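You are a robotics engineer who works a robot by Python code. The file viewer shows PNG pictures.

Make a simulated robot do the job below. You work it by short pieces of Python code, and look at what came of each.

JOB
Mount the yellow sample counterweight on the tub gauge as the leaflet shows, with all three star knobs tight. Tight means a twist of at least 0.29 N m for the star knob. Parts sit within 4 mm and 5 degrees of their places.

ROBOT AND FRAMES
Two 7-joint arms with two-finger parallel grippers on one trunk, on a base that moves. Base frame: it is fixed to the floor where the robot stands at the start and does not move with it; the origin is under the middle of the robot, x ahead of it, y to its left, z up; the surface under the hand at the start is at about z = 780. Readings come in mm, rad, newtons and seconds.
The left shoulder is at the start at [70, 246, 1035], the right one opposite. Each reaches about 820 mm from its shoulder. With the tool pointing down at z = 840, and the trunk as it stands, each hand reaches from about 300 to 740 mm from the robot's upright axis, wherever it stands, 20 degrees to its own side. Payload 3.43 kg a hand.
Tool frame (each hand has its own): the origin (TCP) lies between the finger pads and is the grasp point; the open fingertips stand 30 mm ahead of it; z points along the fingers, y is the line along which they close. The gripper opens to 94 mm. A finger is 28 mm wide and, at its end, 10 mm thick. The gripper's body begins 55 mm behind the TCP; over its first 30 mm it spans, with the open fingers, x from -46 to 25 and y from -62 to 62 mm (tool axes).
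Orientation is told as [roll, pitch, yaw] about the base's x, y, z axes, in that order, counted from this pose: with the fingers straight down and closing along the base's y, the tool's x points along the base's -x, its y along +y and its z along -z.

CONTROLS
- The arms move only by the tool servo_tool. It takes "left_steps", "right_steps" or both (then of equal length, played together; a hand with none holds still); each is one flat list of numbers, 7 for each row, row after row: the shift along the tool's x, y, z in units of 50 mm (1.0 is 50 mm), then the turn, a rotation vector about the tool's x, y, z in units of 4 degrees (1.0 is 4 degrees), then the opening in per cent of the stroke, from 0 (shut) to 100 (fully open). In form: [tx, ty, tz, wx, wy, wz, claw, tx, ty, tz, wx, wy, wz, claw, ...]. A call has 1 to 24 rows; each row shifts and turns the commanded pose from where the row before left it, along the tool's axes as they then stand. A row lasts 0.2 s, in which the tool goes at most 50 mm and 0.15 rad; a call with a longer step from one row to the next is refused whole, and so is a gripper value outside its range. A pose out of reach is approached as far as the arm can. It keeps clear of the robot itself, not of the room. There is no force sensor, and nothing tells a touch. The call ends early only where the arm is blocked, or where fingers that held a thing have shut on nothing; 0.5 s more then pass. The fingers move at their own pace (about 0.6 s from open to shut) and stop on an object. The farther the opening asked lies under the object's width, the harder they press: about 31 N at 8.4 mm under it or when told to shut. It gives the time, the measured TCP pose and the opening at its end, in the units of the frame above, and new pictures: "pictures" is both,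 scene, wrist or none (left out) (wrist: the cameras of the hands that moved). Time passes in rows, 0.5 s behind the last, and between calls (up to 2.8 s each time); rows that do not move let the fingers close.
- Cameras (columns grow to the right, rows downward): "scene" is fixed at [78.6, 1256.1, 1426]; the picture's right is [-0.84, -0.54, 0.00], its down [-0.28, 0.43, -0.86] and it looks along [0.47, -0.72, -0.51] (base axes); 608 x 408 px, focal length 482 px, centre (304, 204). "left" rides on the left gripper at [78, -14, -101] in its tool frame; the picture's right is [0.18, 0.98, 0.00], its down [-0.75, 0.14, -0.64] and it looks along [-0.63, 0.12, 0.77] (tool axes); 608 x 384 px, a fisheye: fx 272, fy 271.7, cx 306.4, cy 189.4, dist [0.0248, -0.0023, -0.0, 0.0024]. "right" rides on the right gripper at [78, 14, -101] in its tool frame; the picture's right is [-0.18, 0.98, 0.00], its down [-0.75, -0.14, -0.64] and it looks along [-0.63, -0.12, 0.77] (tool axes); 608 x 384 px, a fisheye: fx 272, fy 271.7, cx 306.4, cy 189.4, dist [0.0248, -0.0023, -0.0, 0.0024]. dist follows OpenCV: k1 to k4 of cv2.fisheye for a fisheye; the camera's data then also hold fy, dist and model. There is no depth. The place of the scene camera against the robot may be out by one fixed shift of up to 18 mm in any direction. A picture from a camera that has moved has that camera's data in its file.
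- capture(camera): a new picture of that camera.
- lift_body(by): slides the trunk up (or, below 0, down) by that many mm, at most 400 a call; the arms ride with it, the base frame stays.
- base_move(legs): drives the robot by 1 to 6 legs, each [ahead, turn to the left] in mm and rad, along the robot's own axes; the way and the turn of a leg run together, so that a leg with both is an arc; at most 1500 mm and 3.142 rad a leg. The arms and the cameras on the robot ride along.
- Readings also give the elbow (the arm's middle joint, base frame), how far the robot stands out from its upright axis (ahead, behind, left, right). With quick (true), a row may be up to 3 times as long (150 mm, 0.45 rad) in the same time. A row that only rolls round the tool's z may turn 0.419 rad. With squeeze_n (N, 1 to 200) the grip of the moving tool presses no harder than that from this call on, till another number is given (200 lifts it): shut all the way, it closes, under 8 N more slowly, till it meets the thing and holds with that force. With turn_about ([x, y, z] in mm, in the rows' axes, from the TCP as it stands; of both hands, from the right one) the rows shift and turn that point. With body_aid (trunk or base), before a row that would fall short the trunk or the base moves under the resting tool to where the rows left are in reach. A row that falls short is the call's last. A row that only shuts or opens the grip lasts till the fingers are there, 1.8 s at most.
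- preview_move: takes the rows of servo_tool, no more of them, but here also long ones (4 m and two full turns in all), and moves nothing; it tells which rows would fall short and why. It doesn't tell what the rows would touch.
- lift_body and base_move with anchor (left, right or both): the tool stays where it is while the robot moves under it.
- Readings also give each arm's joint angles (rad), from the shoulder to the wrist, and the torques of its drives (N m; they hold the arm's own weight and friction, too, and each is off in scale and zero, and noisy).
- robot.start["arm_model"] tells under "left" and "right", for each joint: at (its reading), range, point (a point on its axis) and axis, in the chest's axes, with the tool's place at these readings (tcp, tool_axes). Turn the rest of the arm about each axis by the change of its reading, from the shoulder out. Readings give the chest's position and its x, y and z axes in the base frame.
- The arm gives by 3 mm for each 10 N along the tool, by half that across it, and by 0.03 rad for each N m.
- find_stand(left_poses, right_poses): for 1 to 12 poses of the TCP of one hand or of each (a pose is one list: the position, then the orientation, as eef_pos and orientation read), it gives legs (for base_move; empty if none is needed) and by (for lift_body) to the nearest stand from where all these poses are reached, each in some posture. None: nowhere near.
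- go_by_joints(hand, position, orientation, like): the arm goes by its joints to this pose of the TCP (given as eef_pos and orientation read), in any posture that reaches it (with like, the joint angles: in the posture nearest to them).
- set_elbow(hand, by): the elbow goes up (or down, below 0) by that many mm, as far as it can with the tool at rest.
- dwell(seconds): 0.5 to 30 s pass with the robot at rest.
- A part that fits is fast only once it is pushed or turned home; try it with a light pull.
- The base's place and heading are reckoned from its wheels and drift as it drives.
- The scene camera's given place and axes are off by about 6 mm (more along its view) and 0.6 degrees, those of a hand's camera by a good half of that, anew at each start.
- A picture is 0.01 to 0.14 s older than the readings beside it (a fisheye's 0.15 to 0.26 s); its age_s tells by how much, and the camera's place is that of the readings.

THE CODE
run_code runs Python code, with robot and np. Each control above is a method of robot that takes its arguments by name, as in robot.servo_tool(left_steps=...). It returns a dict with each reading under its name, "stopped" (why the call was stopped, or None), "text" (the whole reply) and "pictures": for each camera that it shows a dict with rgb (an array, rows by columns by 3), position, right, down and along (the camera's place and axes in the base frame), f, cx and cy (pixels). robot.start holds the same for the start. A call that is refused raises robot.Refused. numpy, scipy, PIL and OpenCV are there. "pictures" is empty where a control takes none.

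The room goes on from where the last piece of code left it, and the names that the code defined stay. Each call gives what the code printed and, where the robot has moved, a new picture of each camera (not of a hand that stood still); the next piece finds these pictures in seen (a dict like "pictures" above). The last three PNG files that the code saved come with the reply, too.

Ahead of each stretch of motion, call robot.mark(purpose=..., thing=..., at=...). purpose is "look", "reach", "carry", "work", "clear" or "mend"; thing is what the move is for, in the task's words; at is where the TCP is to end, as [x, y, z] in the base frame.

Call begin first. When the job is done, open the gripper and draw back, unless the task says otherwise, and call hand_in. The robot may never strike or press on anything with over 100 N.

Request:
begin()

```text
The code runs in /workdir/runs/start0.
time_s: 0.0
left_eef_pos: [436.9, 219.6, 1109.5]
left_orientation: [0.0, 0.001, 0.001]
left_finger_gap: 94.1
left_joint angles: [2.96, 0.529, 0.539, 1.721, 0.051, -1.873, 1.138]
left_joint torques: [9.58, -2.51, 4.1, -6.68, 0.12, -0.04, 0.02]
left_elbow: [142.7, 379.8, 1283.3]
right_eef_pos: [395.8, -152.1, 1100.4]
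right_orientation: [-0.001, 0.001, -0.001]
right_finger_gap: 94.2
right_joint angles: [2.69, 0.695, 1.042, 1.85, 1.737, 2.019, -2.857]
right_joint torques: [10.34, -2.06, 6.62, -5.53, 0.04, -0.07, 0.1]
right_elbow: [186.7, -410.3, 1243.7]
trunk travel left (down, up): [-615.0, 225.0]
robot x, y, heading: [-0.7, 3.2, -0.004]
stands out: [495.0, 272.0, 457.0, 488.0]
chest position: [-0.3, 0.5, 1034.7]
chest axes: [[1.0, 0.0, -0.0001], [0.0, 1.0, 0.0], [0.0001, 0.0, 1.0]]
at 0 s; pictures: scene, right, left
```

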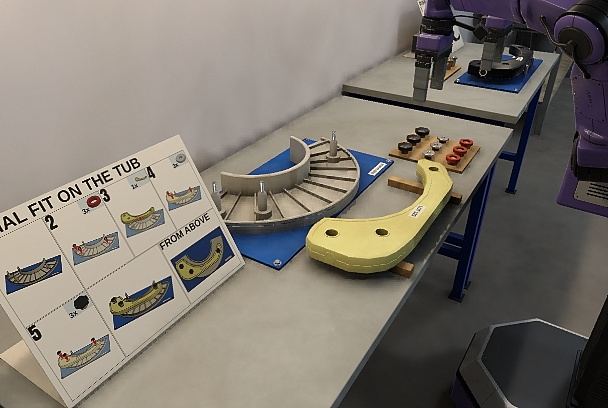

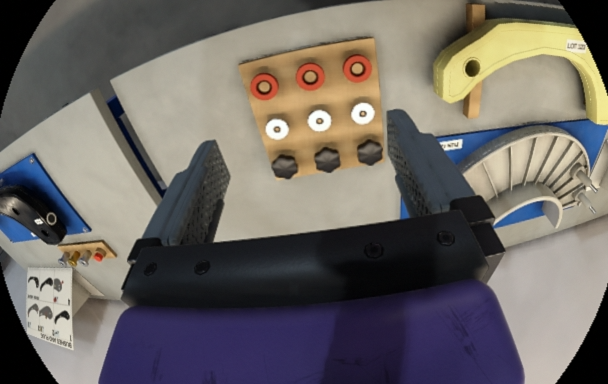

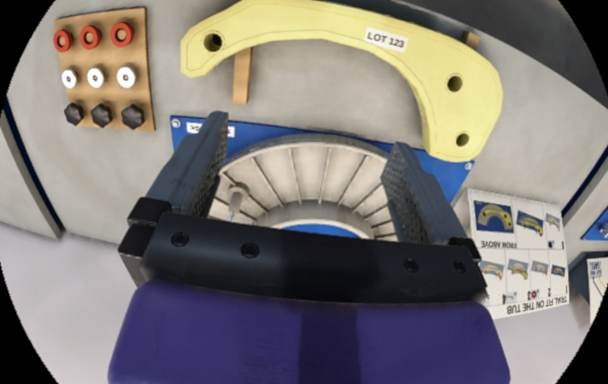

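```python
import cv2, json
from PIL import Image
S=robot.start
print(S.keys())
for k,p in S['pictures'].items():
    print(k,{a:(b if a!='rgb' else b.shape) for a,b in p.items()})
print(S['arm_model'])
def crop(img,box,s,name):
    im=Image.fromarray(img).crop(box); im=im.resize((int(im.width*s),int(im.height*s)),Image.LANCZOS); im.save(name)
sc=S['pictures']['scene']['rgb']
crop(sc,(0,130,260,408),4.5,'a.png')
crop(sc,(190,110,500,290),4.5,'b.png')
crop(S['pictures']['left']['rgb'],(0,0,608,384),2.5,'c.png')
```

```text
dict_keys(['stopped', 'text', 'time_s', 'left_eef_pos', 'left_orientation', 'left_finger_gap', 'left_joint angles', 'left_joint torques', 'left_elbow', 'right_eef_pos', 'right_orientation', 'right_finger_gap', 'right_joint angles', 'right_joint torques', 'right_elbow', 'trunk travel left (down, up)', 'robot x, y, heading', 'stands out', 'chest position', 'chest axes', 'pictures', 'arm_model'])
scene {'position': array([  78.6, 1256.1, 1426. ]), 'right': array([-0.8389, -0.5442,  0.    ]), 'down': array([-0.2773,  0.4275, -0.8604]), 'along': array([ 0.4683, -0.7218, -0.5096]), 'f': 482.1, 'cx': 304.0, 'cy': 204.0, 'age_s': 0.015, 'rgb': (408, 608, 3)}
right {'position': array([ 318.4, -137.9, 1200.5]), 'right': array([1.851e-01, 9.827e-01, 6.000e-04]), 'down': array([ 0.7529, -0.1423,  0.6425]), 'along': array([ 0.6316, -0.1185, -0.7662]), 'f': 272.0, 'cx': 306.4, 'cy': 189.4, 'fy': 271.7, 'dist': array([ 0.0248, -0.0023, -0.    ,  0.0024]), 'model': 'fisheye', 'age_s': 0.175, 'rgb': (384, 608, 3)}
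left {'position': array([ 358.6,  204.6, 1209.1]), 'right': array([-0.1842,  0.9829,  0.001 ]), 'down': array([0.7531, 0.1405, 0.6427]), 'along': array([ 0.6315,  0.1191, -0.7661]), 'f': 272.0, 'cx': 306.4, 'cy': 189.4, 'fy': 271.7, 'dist': array([ 0.0248, -0.0023, -0.    ,  0.0024]), 'model': 'fisheye', 'age_s': 0.223, 'rgb': (384, 608, 3)}
{'left': {'at': [2.96008, 0.52918, 0.54, 1.72055, 0.05079, -1.87187, 1.13726], 'range': [[-1.15192, 2.96706], [-0.40143, 2.56563], [-2.56563, 2.56563], [0.03491, 2.51327], [-2.86234, 2.86234], [-2.86234, 2.86234], [-3.00197, 3.00197]], 'point': [[69.9, 177.1, 0.1], [69.9, 246.3, 0.1], [83.4, 290.1, 73.8], [141.4, 379.3, 248.9], [241.6, 337.1, 271.3], [436.6, 220.1, 265.1], [436.6, 220.1, 210.1]], 'axis': [[0.0, -1.0, 0.0], [-0.9836, 0.0, 0.1804], [-0.1557, -0.5048, -0.8491], [0.4276, 0.7404, -0.5186], [-0.8572, 0.5142, 0.0273], [-0.7859, -0.3641, 0.4997], [-0.0006, 0.0, 1.0]], 'slides': [False, False, False, False, False, False, False], 'tcp': [436.7, 220.1, 75.1], 'tool_axes': [[-1.0, -0.0004, -0.0006], [-0.0004, 1.0, 0.0], [0.0006, 0.0, -1.0]]}, 'right': {'at': [2.68973, 0.69447, 1.04126, 1.8504, 1.7359, 2.01847, -2.85675], 'range': [[-1.15192, 2.96706], [-0.40143, 2.56563], [-2.56563, 2.56563], [0.03491, 2.51327], [-2.86234, 2.86234], [-2.86234, 2.86234], [-3.00197, 3.00197]], 'point': [[69.9, -177.1, 0.1], [69.9, -246.3, 0.1], [99.0, -301.9, 60.1], [187.6, -411.9, 208.4], [264.5, -337.6, 238.4], [395.5, -152.4, 255.5], [395.5, -152.4, 200.5]], 'axis': [[0.0, -1.0, 0.0], [0.8997, 0.0, -0.4365], [0.3354, -0.64, 0.6913], [-0.6354, 0.3881, 0.6675], [0.5759, 0.8141, 0.0749], [-0.2417, 0.8314, -0.5003], [0.0007, 0.0001, -1.0]], 'slides': [False, False, False, False, False, False, False], 'tcp': [395.6, -152.4, 65.5], 'tool_axes': [[-1.0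, 0.0016, -0.0007], [0.0016, 1.0, 0.0001], [0.0007, 0.0001, -1.0]]}}
at 0 s; pictures: a.png, b.png, c.png
```

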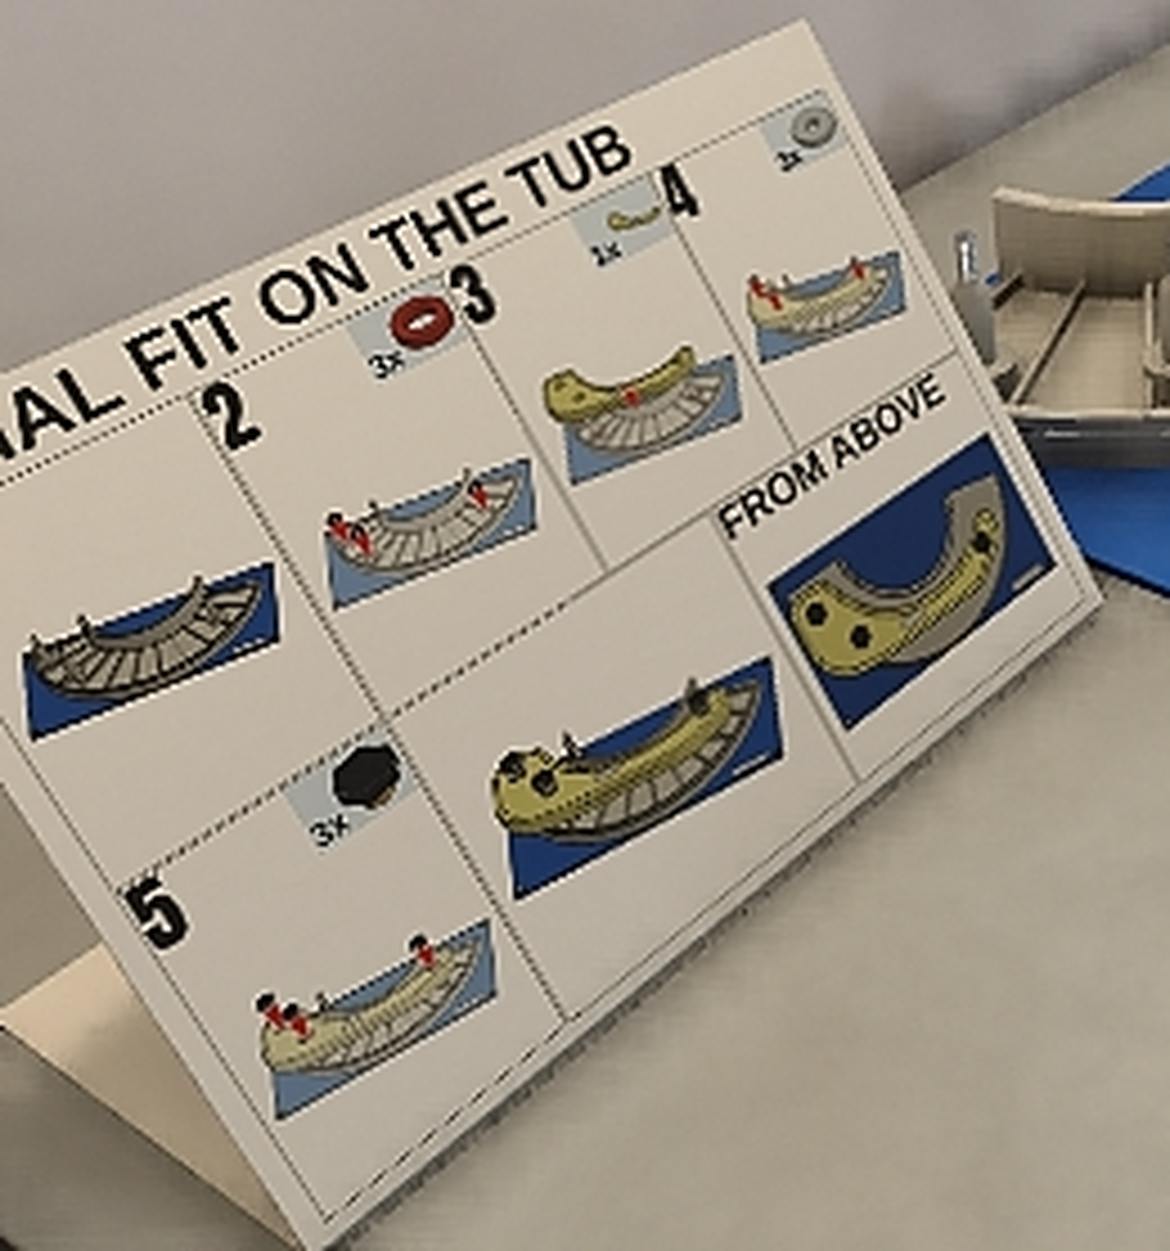

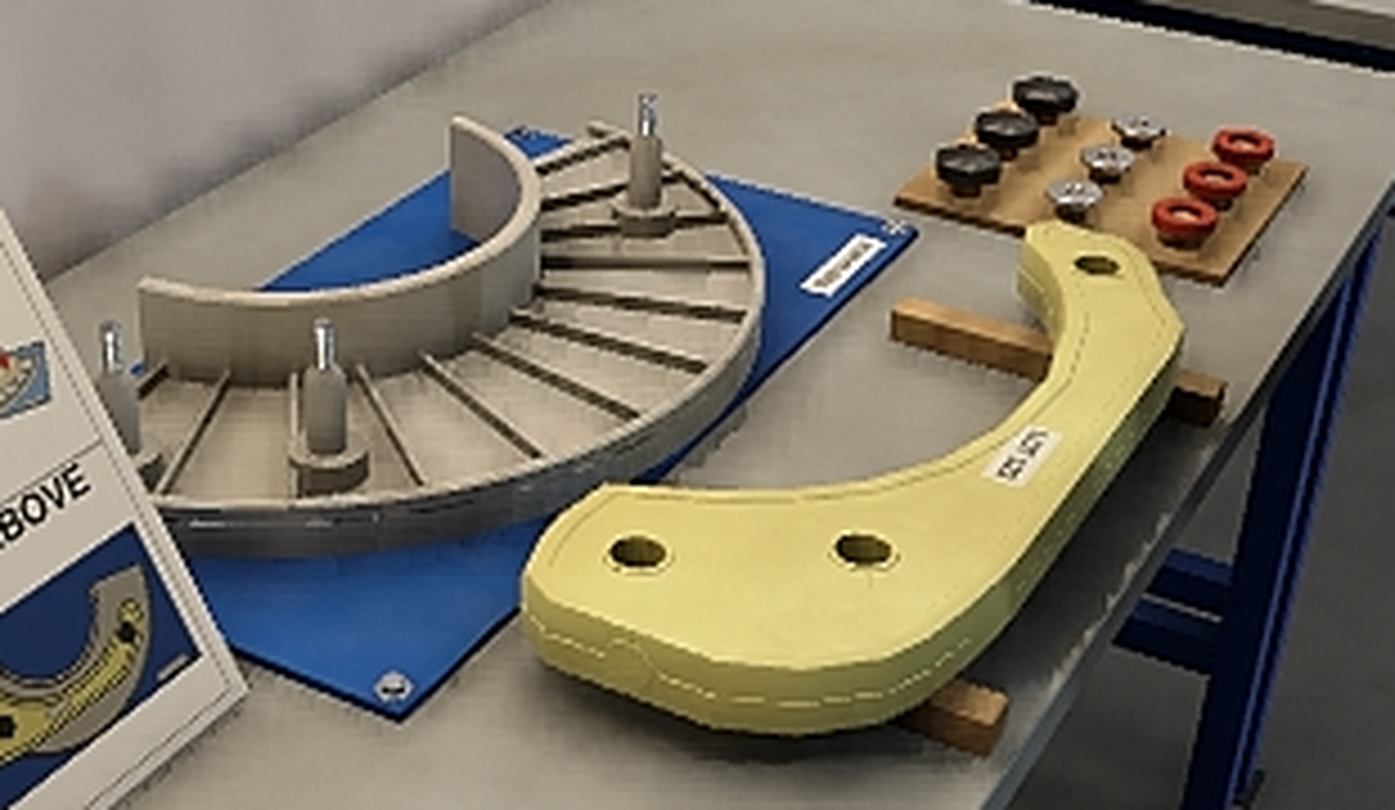

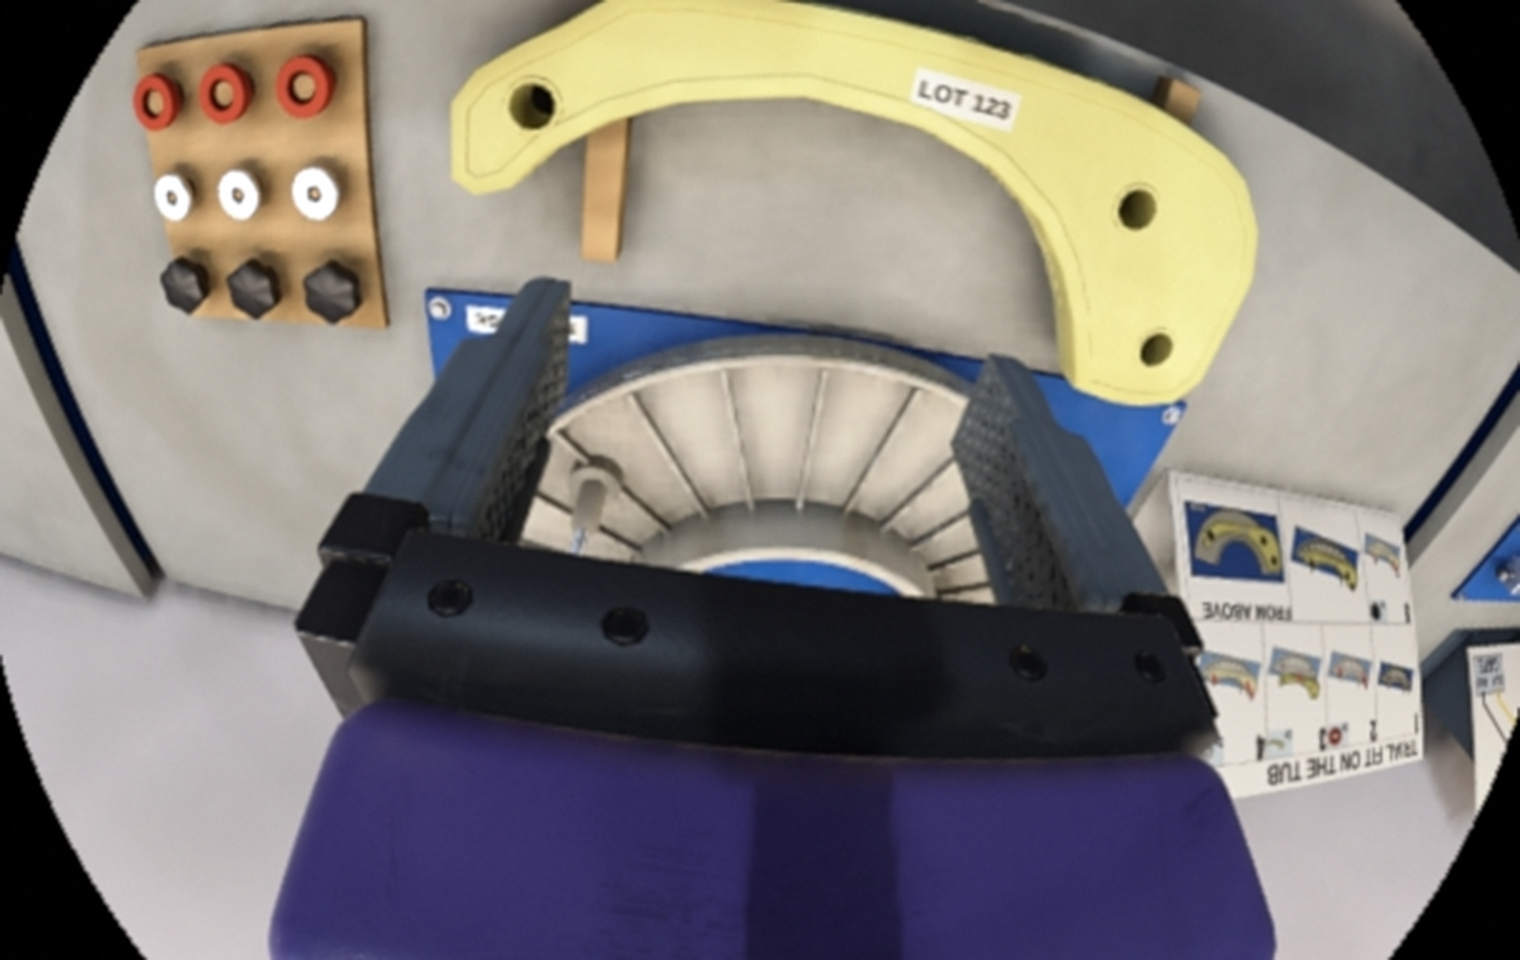

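```python
from scipy.spatial.transform import Rotation as Rot
from scipy.optimize import least_squares
from PIL import ImageDraw
def camR(p): return np.array([p['right'],p['down'],p['along']],float).T
def ray(p,u,v):
    x=(u-p['cx'])/p['f']; y=(v-p['cy'])/p.get('fy',p['f'])
    if p.get('model')=='fisheye':
        td=np.hypot(x,y); k=p['dist']; t=td
        for _ in range(20):
            t-= (t*(1+k[0]*t**2+k[1]*t**4+k[2]*t**6+k[3]*t**8)-td)/(1+3*k[0]*t**2+5*k[1]*t**4+7*k[2]*t**6+9*k[3]*t**8)
        d=np.array([np.sin(t)*x/max(td,1e-9),np.sin(t)*y/max(td,1e-9),np.cos(t)])
    else: d=np.array([x,y,1.])
    d=camR(p)@d
    return d/np.linalg.norm(d)
def proj(p,X):
    X=np.asarray(X,float); c=(X-p['position'])@camR(p)
    if p.get('model')=='fisheye':
        r=np.hypot(c[...,0],c[...,1]); t=np.arctan2(r,c[...,2]); k=p['dist']
        td=t*(1+k[0]*t**2+k[1]*t**4+k[2]*t**6+k[3]*t**8); s=td/np.maximum(r,1e-9)
        return np.stack([p['cx']+p['f']*c[...,0]*s,p['cy']+p['fy']*c[...,1]*s],-1)
    return np.stack([p['cx']+p['f']*c[...,0]/c[...,2],p['cy']+p['f']*c[...,1]/c[...,2]],-1)
def onz(p,u,v,z):
    d=ray(p,u,v); return p['position']+d*(z-p['position'][2])/d[2]
def tri(obs):
    A=np.zeros((3,3));b=np.zeros(3)
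    for p,u,v in obs:
        d=ray(p,u,v);M=np.eye(3)-np.outer(d,d);A+=M;b+=M@p['position']
    X=np.linalg.solve(A,b)
    return X,[np.round(proj(p,X)-[u,v],1) for p,u,v in obs]
def zoom(p,box,s,name,step=10):
    img=p['rgb'] if isinstance(p,dict) else p
    im=Image.fromarray(img).crop(box); im=im.resize((int(im.width*s),int(im.height*s)),Image.BICUBIC)
    d=ImageDraw.Draw(im)
    for u in range((box[0]//step+1)*step,box[2],step):
        x=(u-box[0]+.5)*s; d.line([(x,0),(x,8)],fill=(0,255,0)); d.text((x+2,8),str(u),fill=(0,255,0))
    for v in range((box[1]//step+1)*step,box[3],step):
        y=(v-box[1]+.5)*s; d.line([(0,y),(8,y)],fill=(0,255,0)); d.text((10,y-5),str(v),fill=(0,255,0))
    if name: im.save(name)
    return im
def ortho(p,z,xr,yr,s,name=None,grid=50):
    # picture up = +x, left = +y
    xs=np.arange(xr[1],xr[0],-1/s); ys=np.arange(yr[1],yr[0],-1/s)
    Y,X=np.meshgrid(ys,xs); P=np.stack([X,Y,np.full_like(X,z)],-1)
    uv=proj(p,P).astype(np.float32)
    o=cv2.remap(p['rgb'],uv[...,0],uv[...,1],cv2.INTER_CUBIC)
    im=Image.fromarray(o); d=ImageDraw.Draw(im)
    if grid:
        for x in np.arange(np.ceil(xr[0]/grid)*grid,xr[1],grid):
            for y in np.arange(np.ceil(yr[0]/grid)*grid,yr[1],grid):
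                c=((yr[1]-y)*s,(xr[1]-x)*s); d.line([(c[0]-3,c[1]),(c[0]+3,c[1])],fill=(0,255,0)); d.line([(c[0],c[1]-3),(c[0],c[1]+3)],fill=(0,255,0))
            d.text((2,(xr[1]-x)*s-5),str(int(x)),fill=(255,0,255))
        for y in np.arange(np.ceil(yr[0]/grid)*grid,yr[1],grid): d.text(((yr[1]-y)*s-8,2),str(int(y)),fill=(255,0,255))
    if name: im.save(name)
    return im
np.set_printoptions(precision=2,suppress=True,linewidth=160)
P0=S['pictures']
zoom(P0['scene'],(380,115,490,185),12,'a.png')
zoom(P0['right'],(230,30,400,190),7,'b.png')
zoom(P0['left'],(40,0,170,140),8,'c.png')
```

```text
at 0 s; pictures: a.png, b.png, c.png
```

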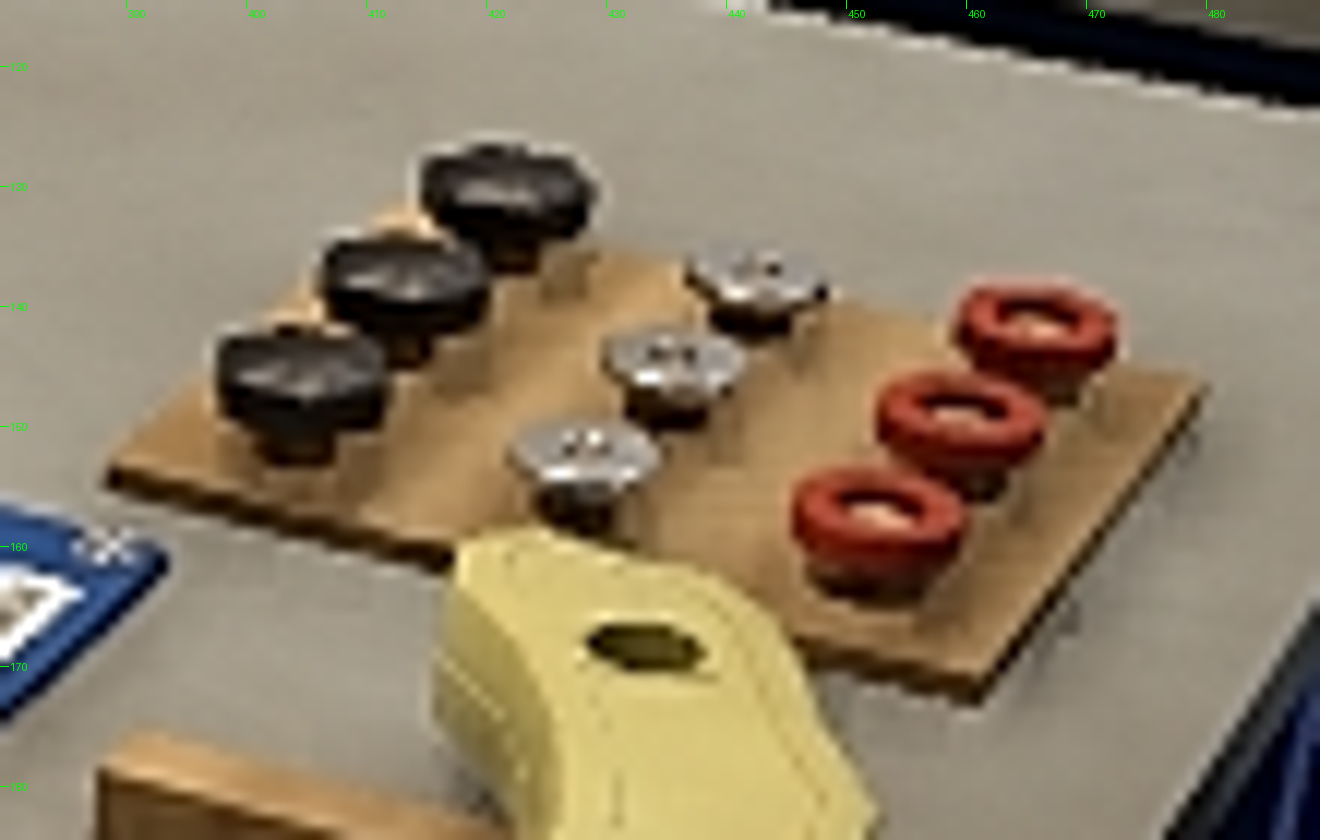

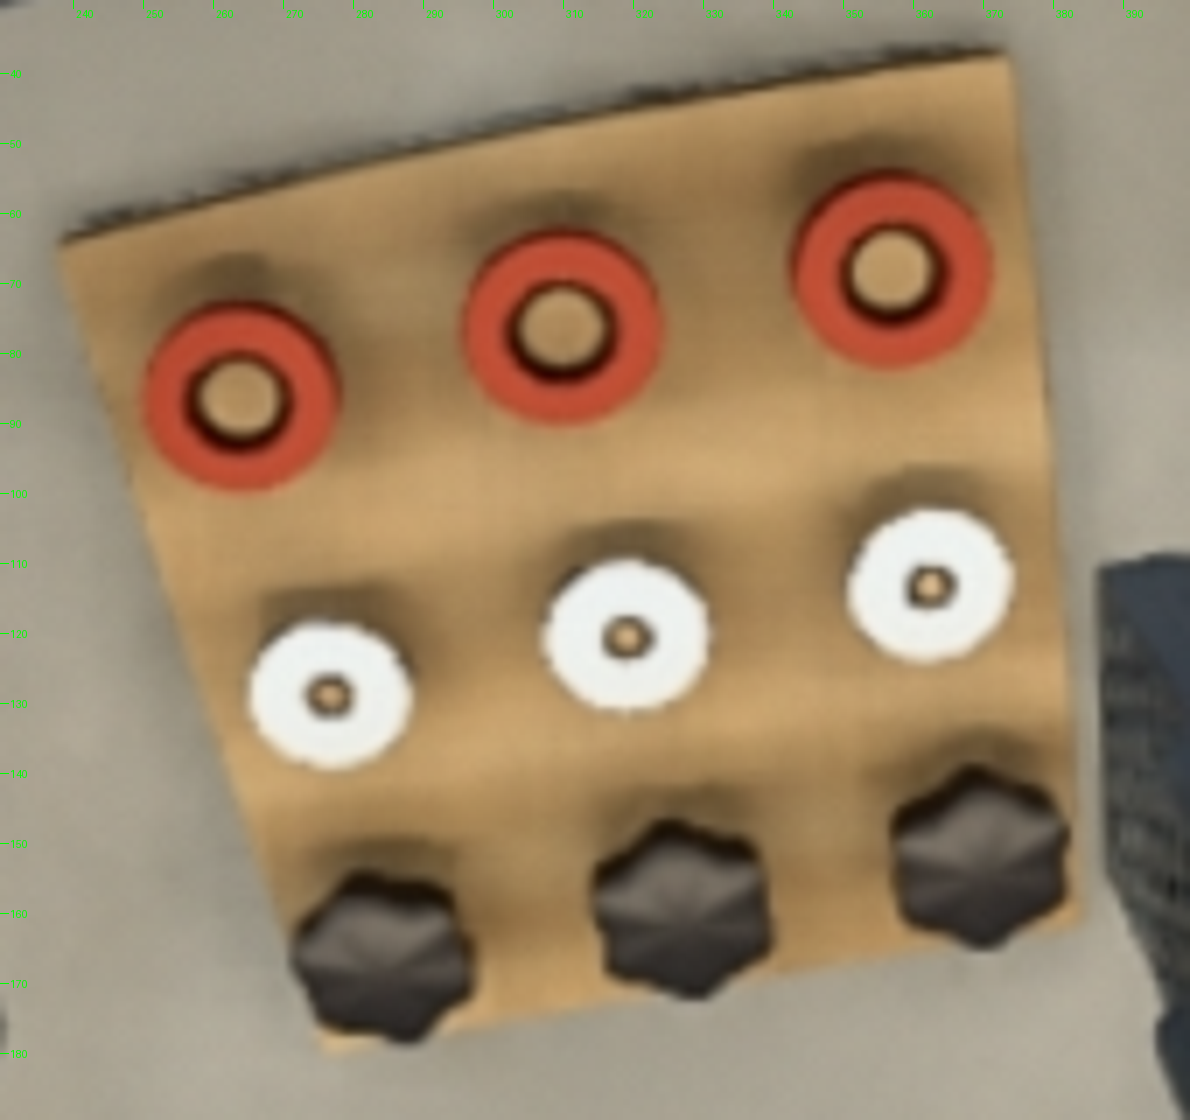

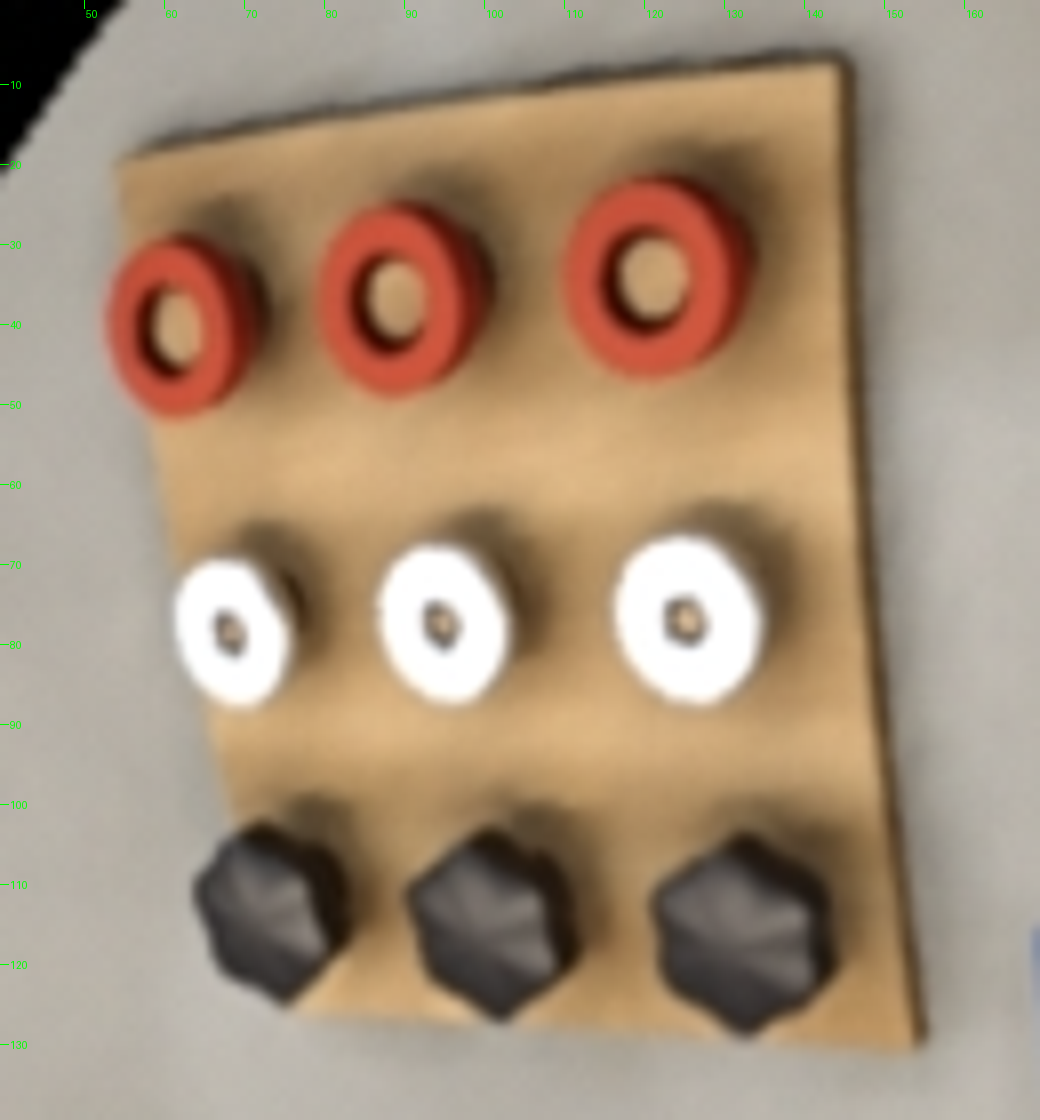

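```python
zoom(P0['scene'],(200,120,460,285),6,'a.png')
zoom(P0['right'],(400,0,608,230),6,'b.png')
zoom(P0['left'],(160,0,510,230),4.4,'c.png')
```

```text
at 0 s; pictures: a.png, b.png, c.png
```

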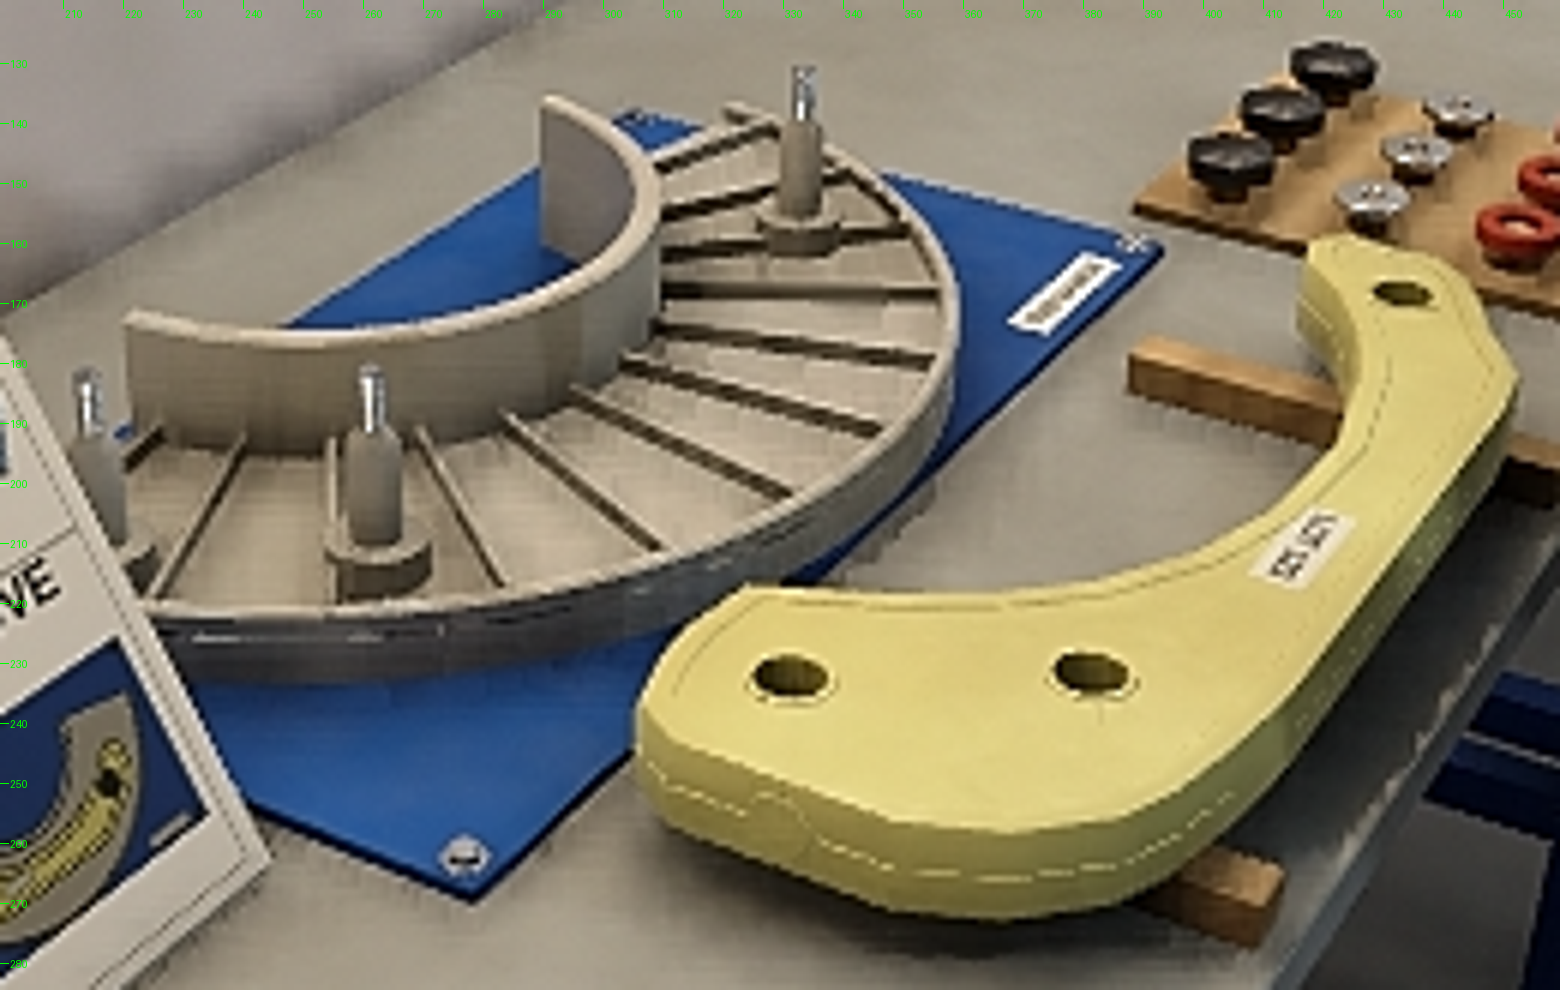

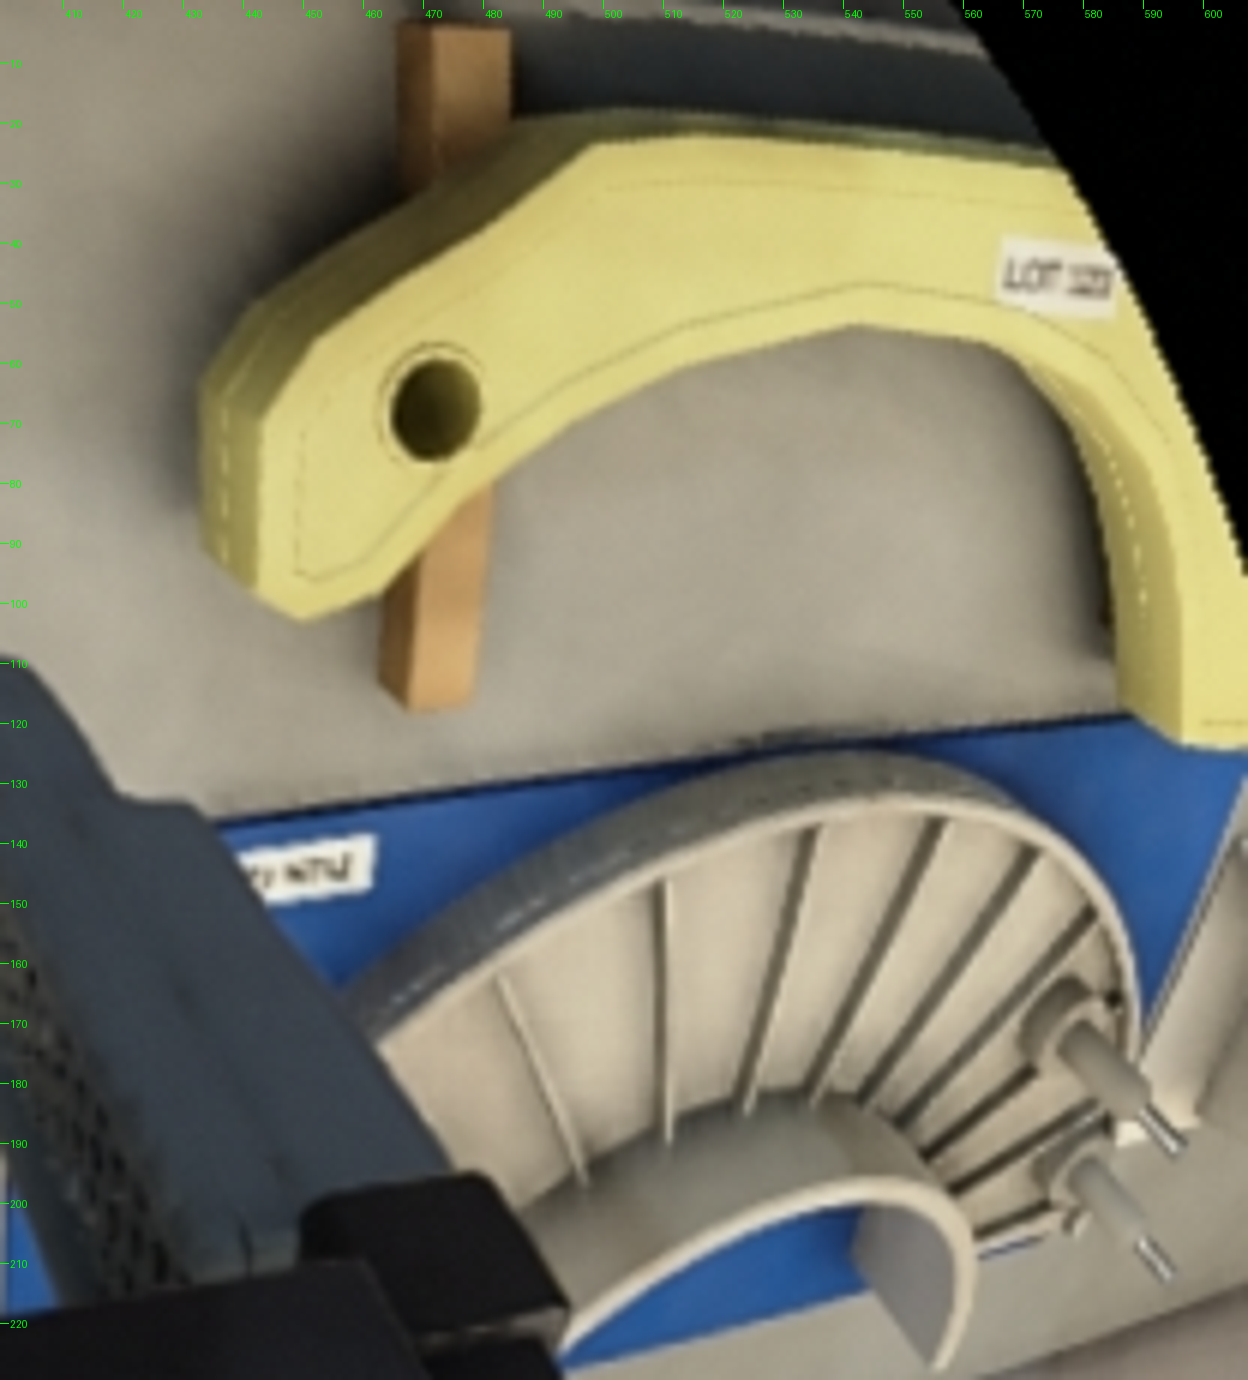

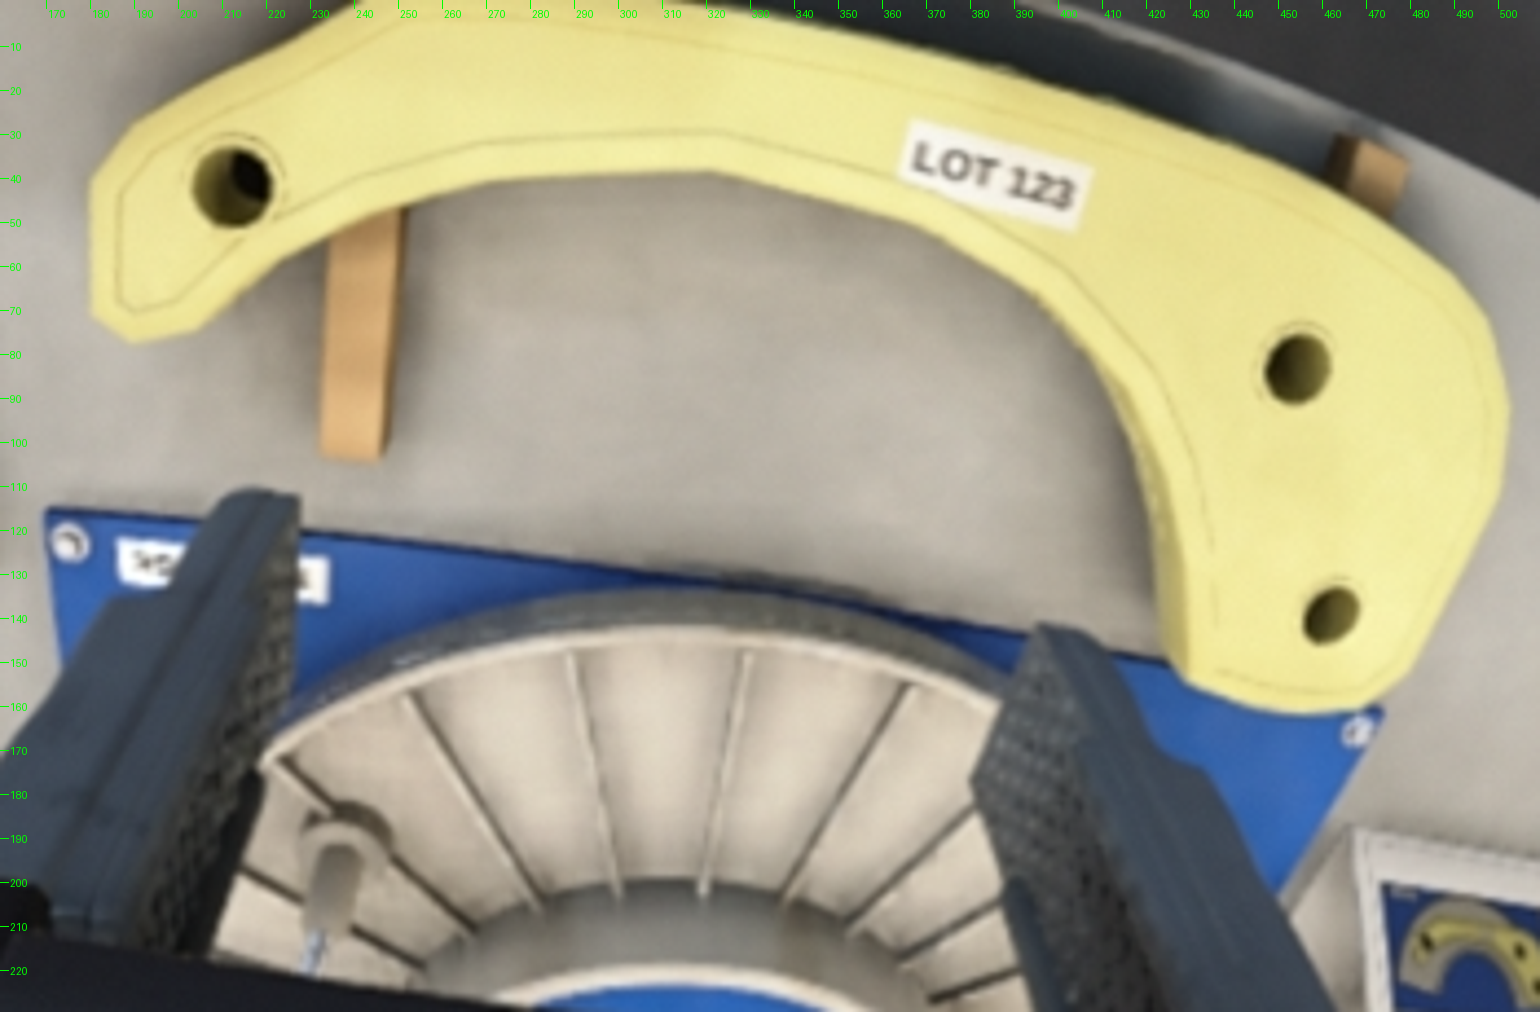

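```python
def Z(box,s): return lambda x,y:(box[0]+x/s-.5,box[1]+y/s-.5)
s1=Z((380,115),12); r1=Z((230,30),7); l1=Z((40,0),8); s2=Z((200,120),6); r2=Z((400,0),6); l2=Z((160,0),4.4)
O={
'ring1':dict(scene=s1(881,503),right=r1(892,274),left=l1(651,280)),
'ring2':dict(scene=s1(961,407),right=r1(562,332),left=l1(393,302)),
'ring3':dict(scene=s1(1036,317),right=r1(239,401),left=l1(173,329)),
'wash1':dict(scene=s1(585,450),right=r1(930,586),left=l1(686,620)),
'wash2':dict(scene=s1(674,359),right=r1(627,637),left=l1(442,624)),
'wash3':dict(scene=s1(757,274),right=r1(330,695),left=l1(231,633)),
'knob1':dict(scene=s1(302,362),right=r1(981,864),left=l1(736,940)),
'knob2':dict(scene=s1(404,268),right=r1(683,916),left=l1(484,928)),
'knob3':dict(scene=s1(507,181),right=r1(383,965),left=l1(262,916)),
'tc1':dict(scene=s1(978,682),right=r1(1010,54),left=l1(840,62)),
'tc2':dict(scene=s1(1207,376),right=r1(57,246),left=l1(115,163)),
'tc3':dict(scene=s1(105,467),right=r1(1083,918),left=l1(917,1050)),
'hA':dict(scene=s2(1402,293),right=r2(436,410),left=l2(233,187)),
'hB':dict(scene=s2(1091,672),left=l2(1297,369)),
'hC':dict(scene=s2(790,676),left=l2(1331,616)),
'scr1':dict(scene=s2(1133,243),left=l2(69,542)),
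'scr2':dict(scene=s2(464,853),left=l2(1358,732)),
'tipB':dict(scene=s2(371,369),right=r2(1180,1146)),
'tipC':dict(scene=s2(87,372),right=r2(1169,1277)),
'baseB':dict(scene=s2(378,541),right=r2(1072,1036)),
'baseA':dict(scene=s2(799,212),left=l2(343,853)),
'shA':dict(scene=s2(803,120),left=l2(319,930)),
'lab1':dict(scene=s2(1302,507),right=r2(997,302),left=l2(898,180)),
'lab2':dict(scene=s2(1357,517),right=r2(1003,236),left=l2(912,119)),
'lab3':dict(scene=s2(1248,578),right=r2(1116,318),left=l2(1077,232)),
'wc':dict(scene=s2(745,586),right=r2(1183,743),left=l2(1190,682)),
'bat1':dict(scene=s2(1128,354),right=r2(473,707),left=l2(381,461)),
'bat2':dict(scene=s2(1147,337),right=r2(410,713),left=l2(320,456)),
'wall':dict(scene=s2(132,315),right=r2(938,1370)),
}
def adj(p,q):
    p=dict(p); R=camR(p); U,_,Vt=np.linalg.svd(R); R=U@Vt
    p['position']=p['position']+R@q[:3]; R=R@Rot.from_rotvec(q[3:6]).as_matrix()
    p['right'],p['down'],p['along']=R.T; return p
names=list(O); X0=np.array([tri([(P0[c],*uv) for c,uv in O[n].items()])[0] for n in names])
cams=['scene','right','left']
def res(v):
    Q={c:adj(P0[c],v[6*i:6*i+6]) for i,c in enumerate(cams)}; X=v[18:].reshape(-1,3); r=[]
    for n,x in zip(names,X):
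        for c,uv in O[n].items(): r+=list((proj(Q[c],x)-uv)/.4)
    r+=list(v[:3]/10)+list(v[3:6]/.008)
    for i in(1,2): r+=list(v[6*i:6*i+3]/2.5)+list(v[6*i+3:6*i+6]/.005)
    D=dict(zip(names,X))
    for g in (['ring1','ring2','ring3'],['wash1','wash2','wash3'],['knob1','knob2','knob3'],['tc1','tc2','tc3'],['hA','hB','hC','lab1','lab2','lab3','wc'],['scr1','scr2'],['tipB','tipC'],['baseA','baseB']):
        z=np.array([D[n][2] for n in g]); r+=list((z-z.mean())/.3)
    r+=list((D['tipB']-D['baseB'])[:2]/.3)+list((D['shA']-D['baseA'])[:2]/.3)
    return np.array(r)
sol=least_squares(res,np.r_[np.zeros(18),X0.ravel()],x_scale='jac')
print(sol.cost,sol.x[:18].reshape(3,6)*[1,1,1,57.3,57.3,57.3])
W=dict(zip(names,sol.x[18:].reshape(-1,3))); Q0={c:adj(P0[c],sol.x[6*i:6*i+6]) for i,c in enumerate(cams)}
CQ={c:sol.x[6*i:6*i+6].copy() for i,c in enumerate(cams)}
for n,x0 in zip(names,X0): print(n,W[n],x0,[np.round(proj(Q0[c],W[n])-uv,1) for c,uv in O[n].items()])
ortho(Q0['left'],W['hA'][2],(280,700),(-50,650),2,'a.png')
ortho(Q0['scene'],W['hA'][2],(280,700),(-50,650),2,'b.png')
ortho(Q0['right'],W['ring1'][2],(380,640),(-300,-40),4,'c.png')
```

```text
24.173972906487883 [[-13.68  11.51  12.29   0.04   0.11  -0.37]
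 [ -0.58  -0.01  -0.11   0.07   0.18  -0.02]
 [  0.45   0.13  -1.11  -0.2    0.11   0.  ]]
ring1 [432.12 -82.62 801.54] [426.13 -82.66 812.31] [array([-0.2,  0.4]), array([ 0.1, -0. ]), array([-0.3, -0. ])]
ring2 [ 433.9  -153.7   801.53] [ 427.71 -152.16  812.21] [array([-0. ,  0.2]), array([ 0. , -0.1]), array([-0.1,  0.1])]
ring3 [ 435.47 -224.83  801.5 ] [ 429.17 -221.73  812.03] [array([0.2, 0. ]), array([0.1, 0. ]), array([-0.1,  0.1])]
wash1 [507.98 -81.24 798.73] [500.44 -81.07 809.86] [array([-0.2, -0. ]), array([-0.1, -0.1]), array([ 0.1, -0. ])]
wash2 [ 509.7  -152.22  798.67] [ 502.01 -150.51  809.46] [array([-0.1, -0.3]), array([-0.1, -0. ]), array([ 0.2, -0.1])]
wash3 [ 511.52 -223.25  798.63] [ 503.67 -220.03  809.08] [array([-0. , -0.6]), array([-0., -0.]), array([ 0.2, -0.1])]
knob1 [582.28 -74.5  806.03] [573.38 -74.25 817.77] [array([0. , 0.4]), array([0.1, 0.1]), array([-0.2, -0. ])]
knob2 [ 584.54 -150.16  806.04] [ 575.2  -147.91  818.02] [array([0.1, 0.2]), array([0., 0.]), array([-0. ,  0.1])]
knob3 [ 585.2  -227.12  806.02] [ 575.41 -222.73  818.18] [array([ 0.1, -0. ]), array([-0. , -0.1]), array([0. , 0.1])]
tc1 [391.21 -48.23 779.95] [386.62 -49.41 788.24] [array([ 0.5, -0.3]), array([ 0.1, -0. ]), array([-0. ,  0.2])]
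tc2 [ 396.48 -260.57  780.1 ] [ 390.76 -256.78  791.27] [array([0. , 0.3]), array([-0.1,  0.3]), array([ 0.2, -0.2])]
tc3 [621.8  -43.12 780.05] [612.41 -43.73 791.37] [array([-0.2, -0.2]), array([-0.1,  0.2]), array([ 0.1, -0.4])]
hA [434.88  90.03 833.55] [429.43  86.35 843.02] [array([-0.2,  0.1]), array([-0. , -0.1]), array([-0., -0.])]
hB [420.   447.09 833.62] [414.29 437.37 843.65] [array([-0.3,  0.2]), array([-0.1, -0.2])]
hC [508.1  509.34 833.68] [501.85 498.43 843.51] [array([-0.3,  0.3]), array([-0.3, -0.3])]
scr1 [598.67   5.56 782.46] [584.28  13.29 800.93] [array([ 0. , -0.2]), array([ 0.1, -0. ])]
scr2 [584.17 602.36 782.5 ] [578.86 591.83 790.05] [array([0.1, 0.2]), array([-0.1,  0.1])]
tipB [704.48 492.54 891.92] [699.48 478.51 898.79] [array([0. , 0.4]), array([-0. ,  0.4])]
tipC [793.32 553.44 891.87] [789.42 540.59 898.06] [array([0.1, 0.1]), array([0.1, 0.3])]
baseB [704.53 492.56 816.96] [700.68 479.85 823.36] [array([ 0. , -0.3]), array([ 0.1, -0.3])]
baseA [719.   136.35 817.02] [703.04 138.58 833.99] [array([0.1, 0.4]), array([-0.3,  0.1])]
shA [718.99 136.28 865.93] [702.89 137.73 881.37] [array([0.1, 0.1]), array([0.2, 0.2])]
lab1 [399.68 292.   833.45] [396.02 284.68 841.41] [array([ 0.7, -0.2]), array([-0.2,  0.3]), array([0.2, 0.2])]
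lab2 [379.59 290.67 833.58] [375.9  282.82 842.33] [array([-0.1,  0.3]), array([0., 0.]), array([-0.1, -0.1])]
lab3 [399.58 352.44 833.39] [395.82 343.75 840.64] [array([-0.3, -0.7]), array([-0. , -0.1]), array([ 0.2, -0.2])]
wc [552.89 462.97 833.34] [548.26 452.08 839.98] [array([ 0.4, -0.3]), array([0.1, 0. ]), array([0.2, 0.3])]
bat1 [541.88 139.58 793.53] [535.   134.85 803.61] [array([-0.2, -0.1]), array([ 0. , -0.4]), array([-0.1,  0.2])]
bat2 [542.71 116.42 793.06] [535.72 112.3  802.92] [array([-0.1, -0.3]), array([-0.2, -0.2]), array([ 0.2, -0. ])]
wall [861.26 455.88 857.1 ] [855.87 444.35 864.72] [array([-0.1, -0.2]), array([-0.1, -0.3])]
at 0 s; pictures: a.png, b.png, c.png
```

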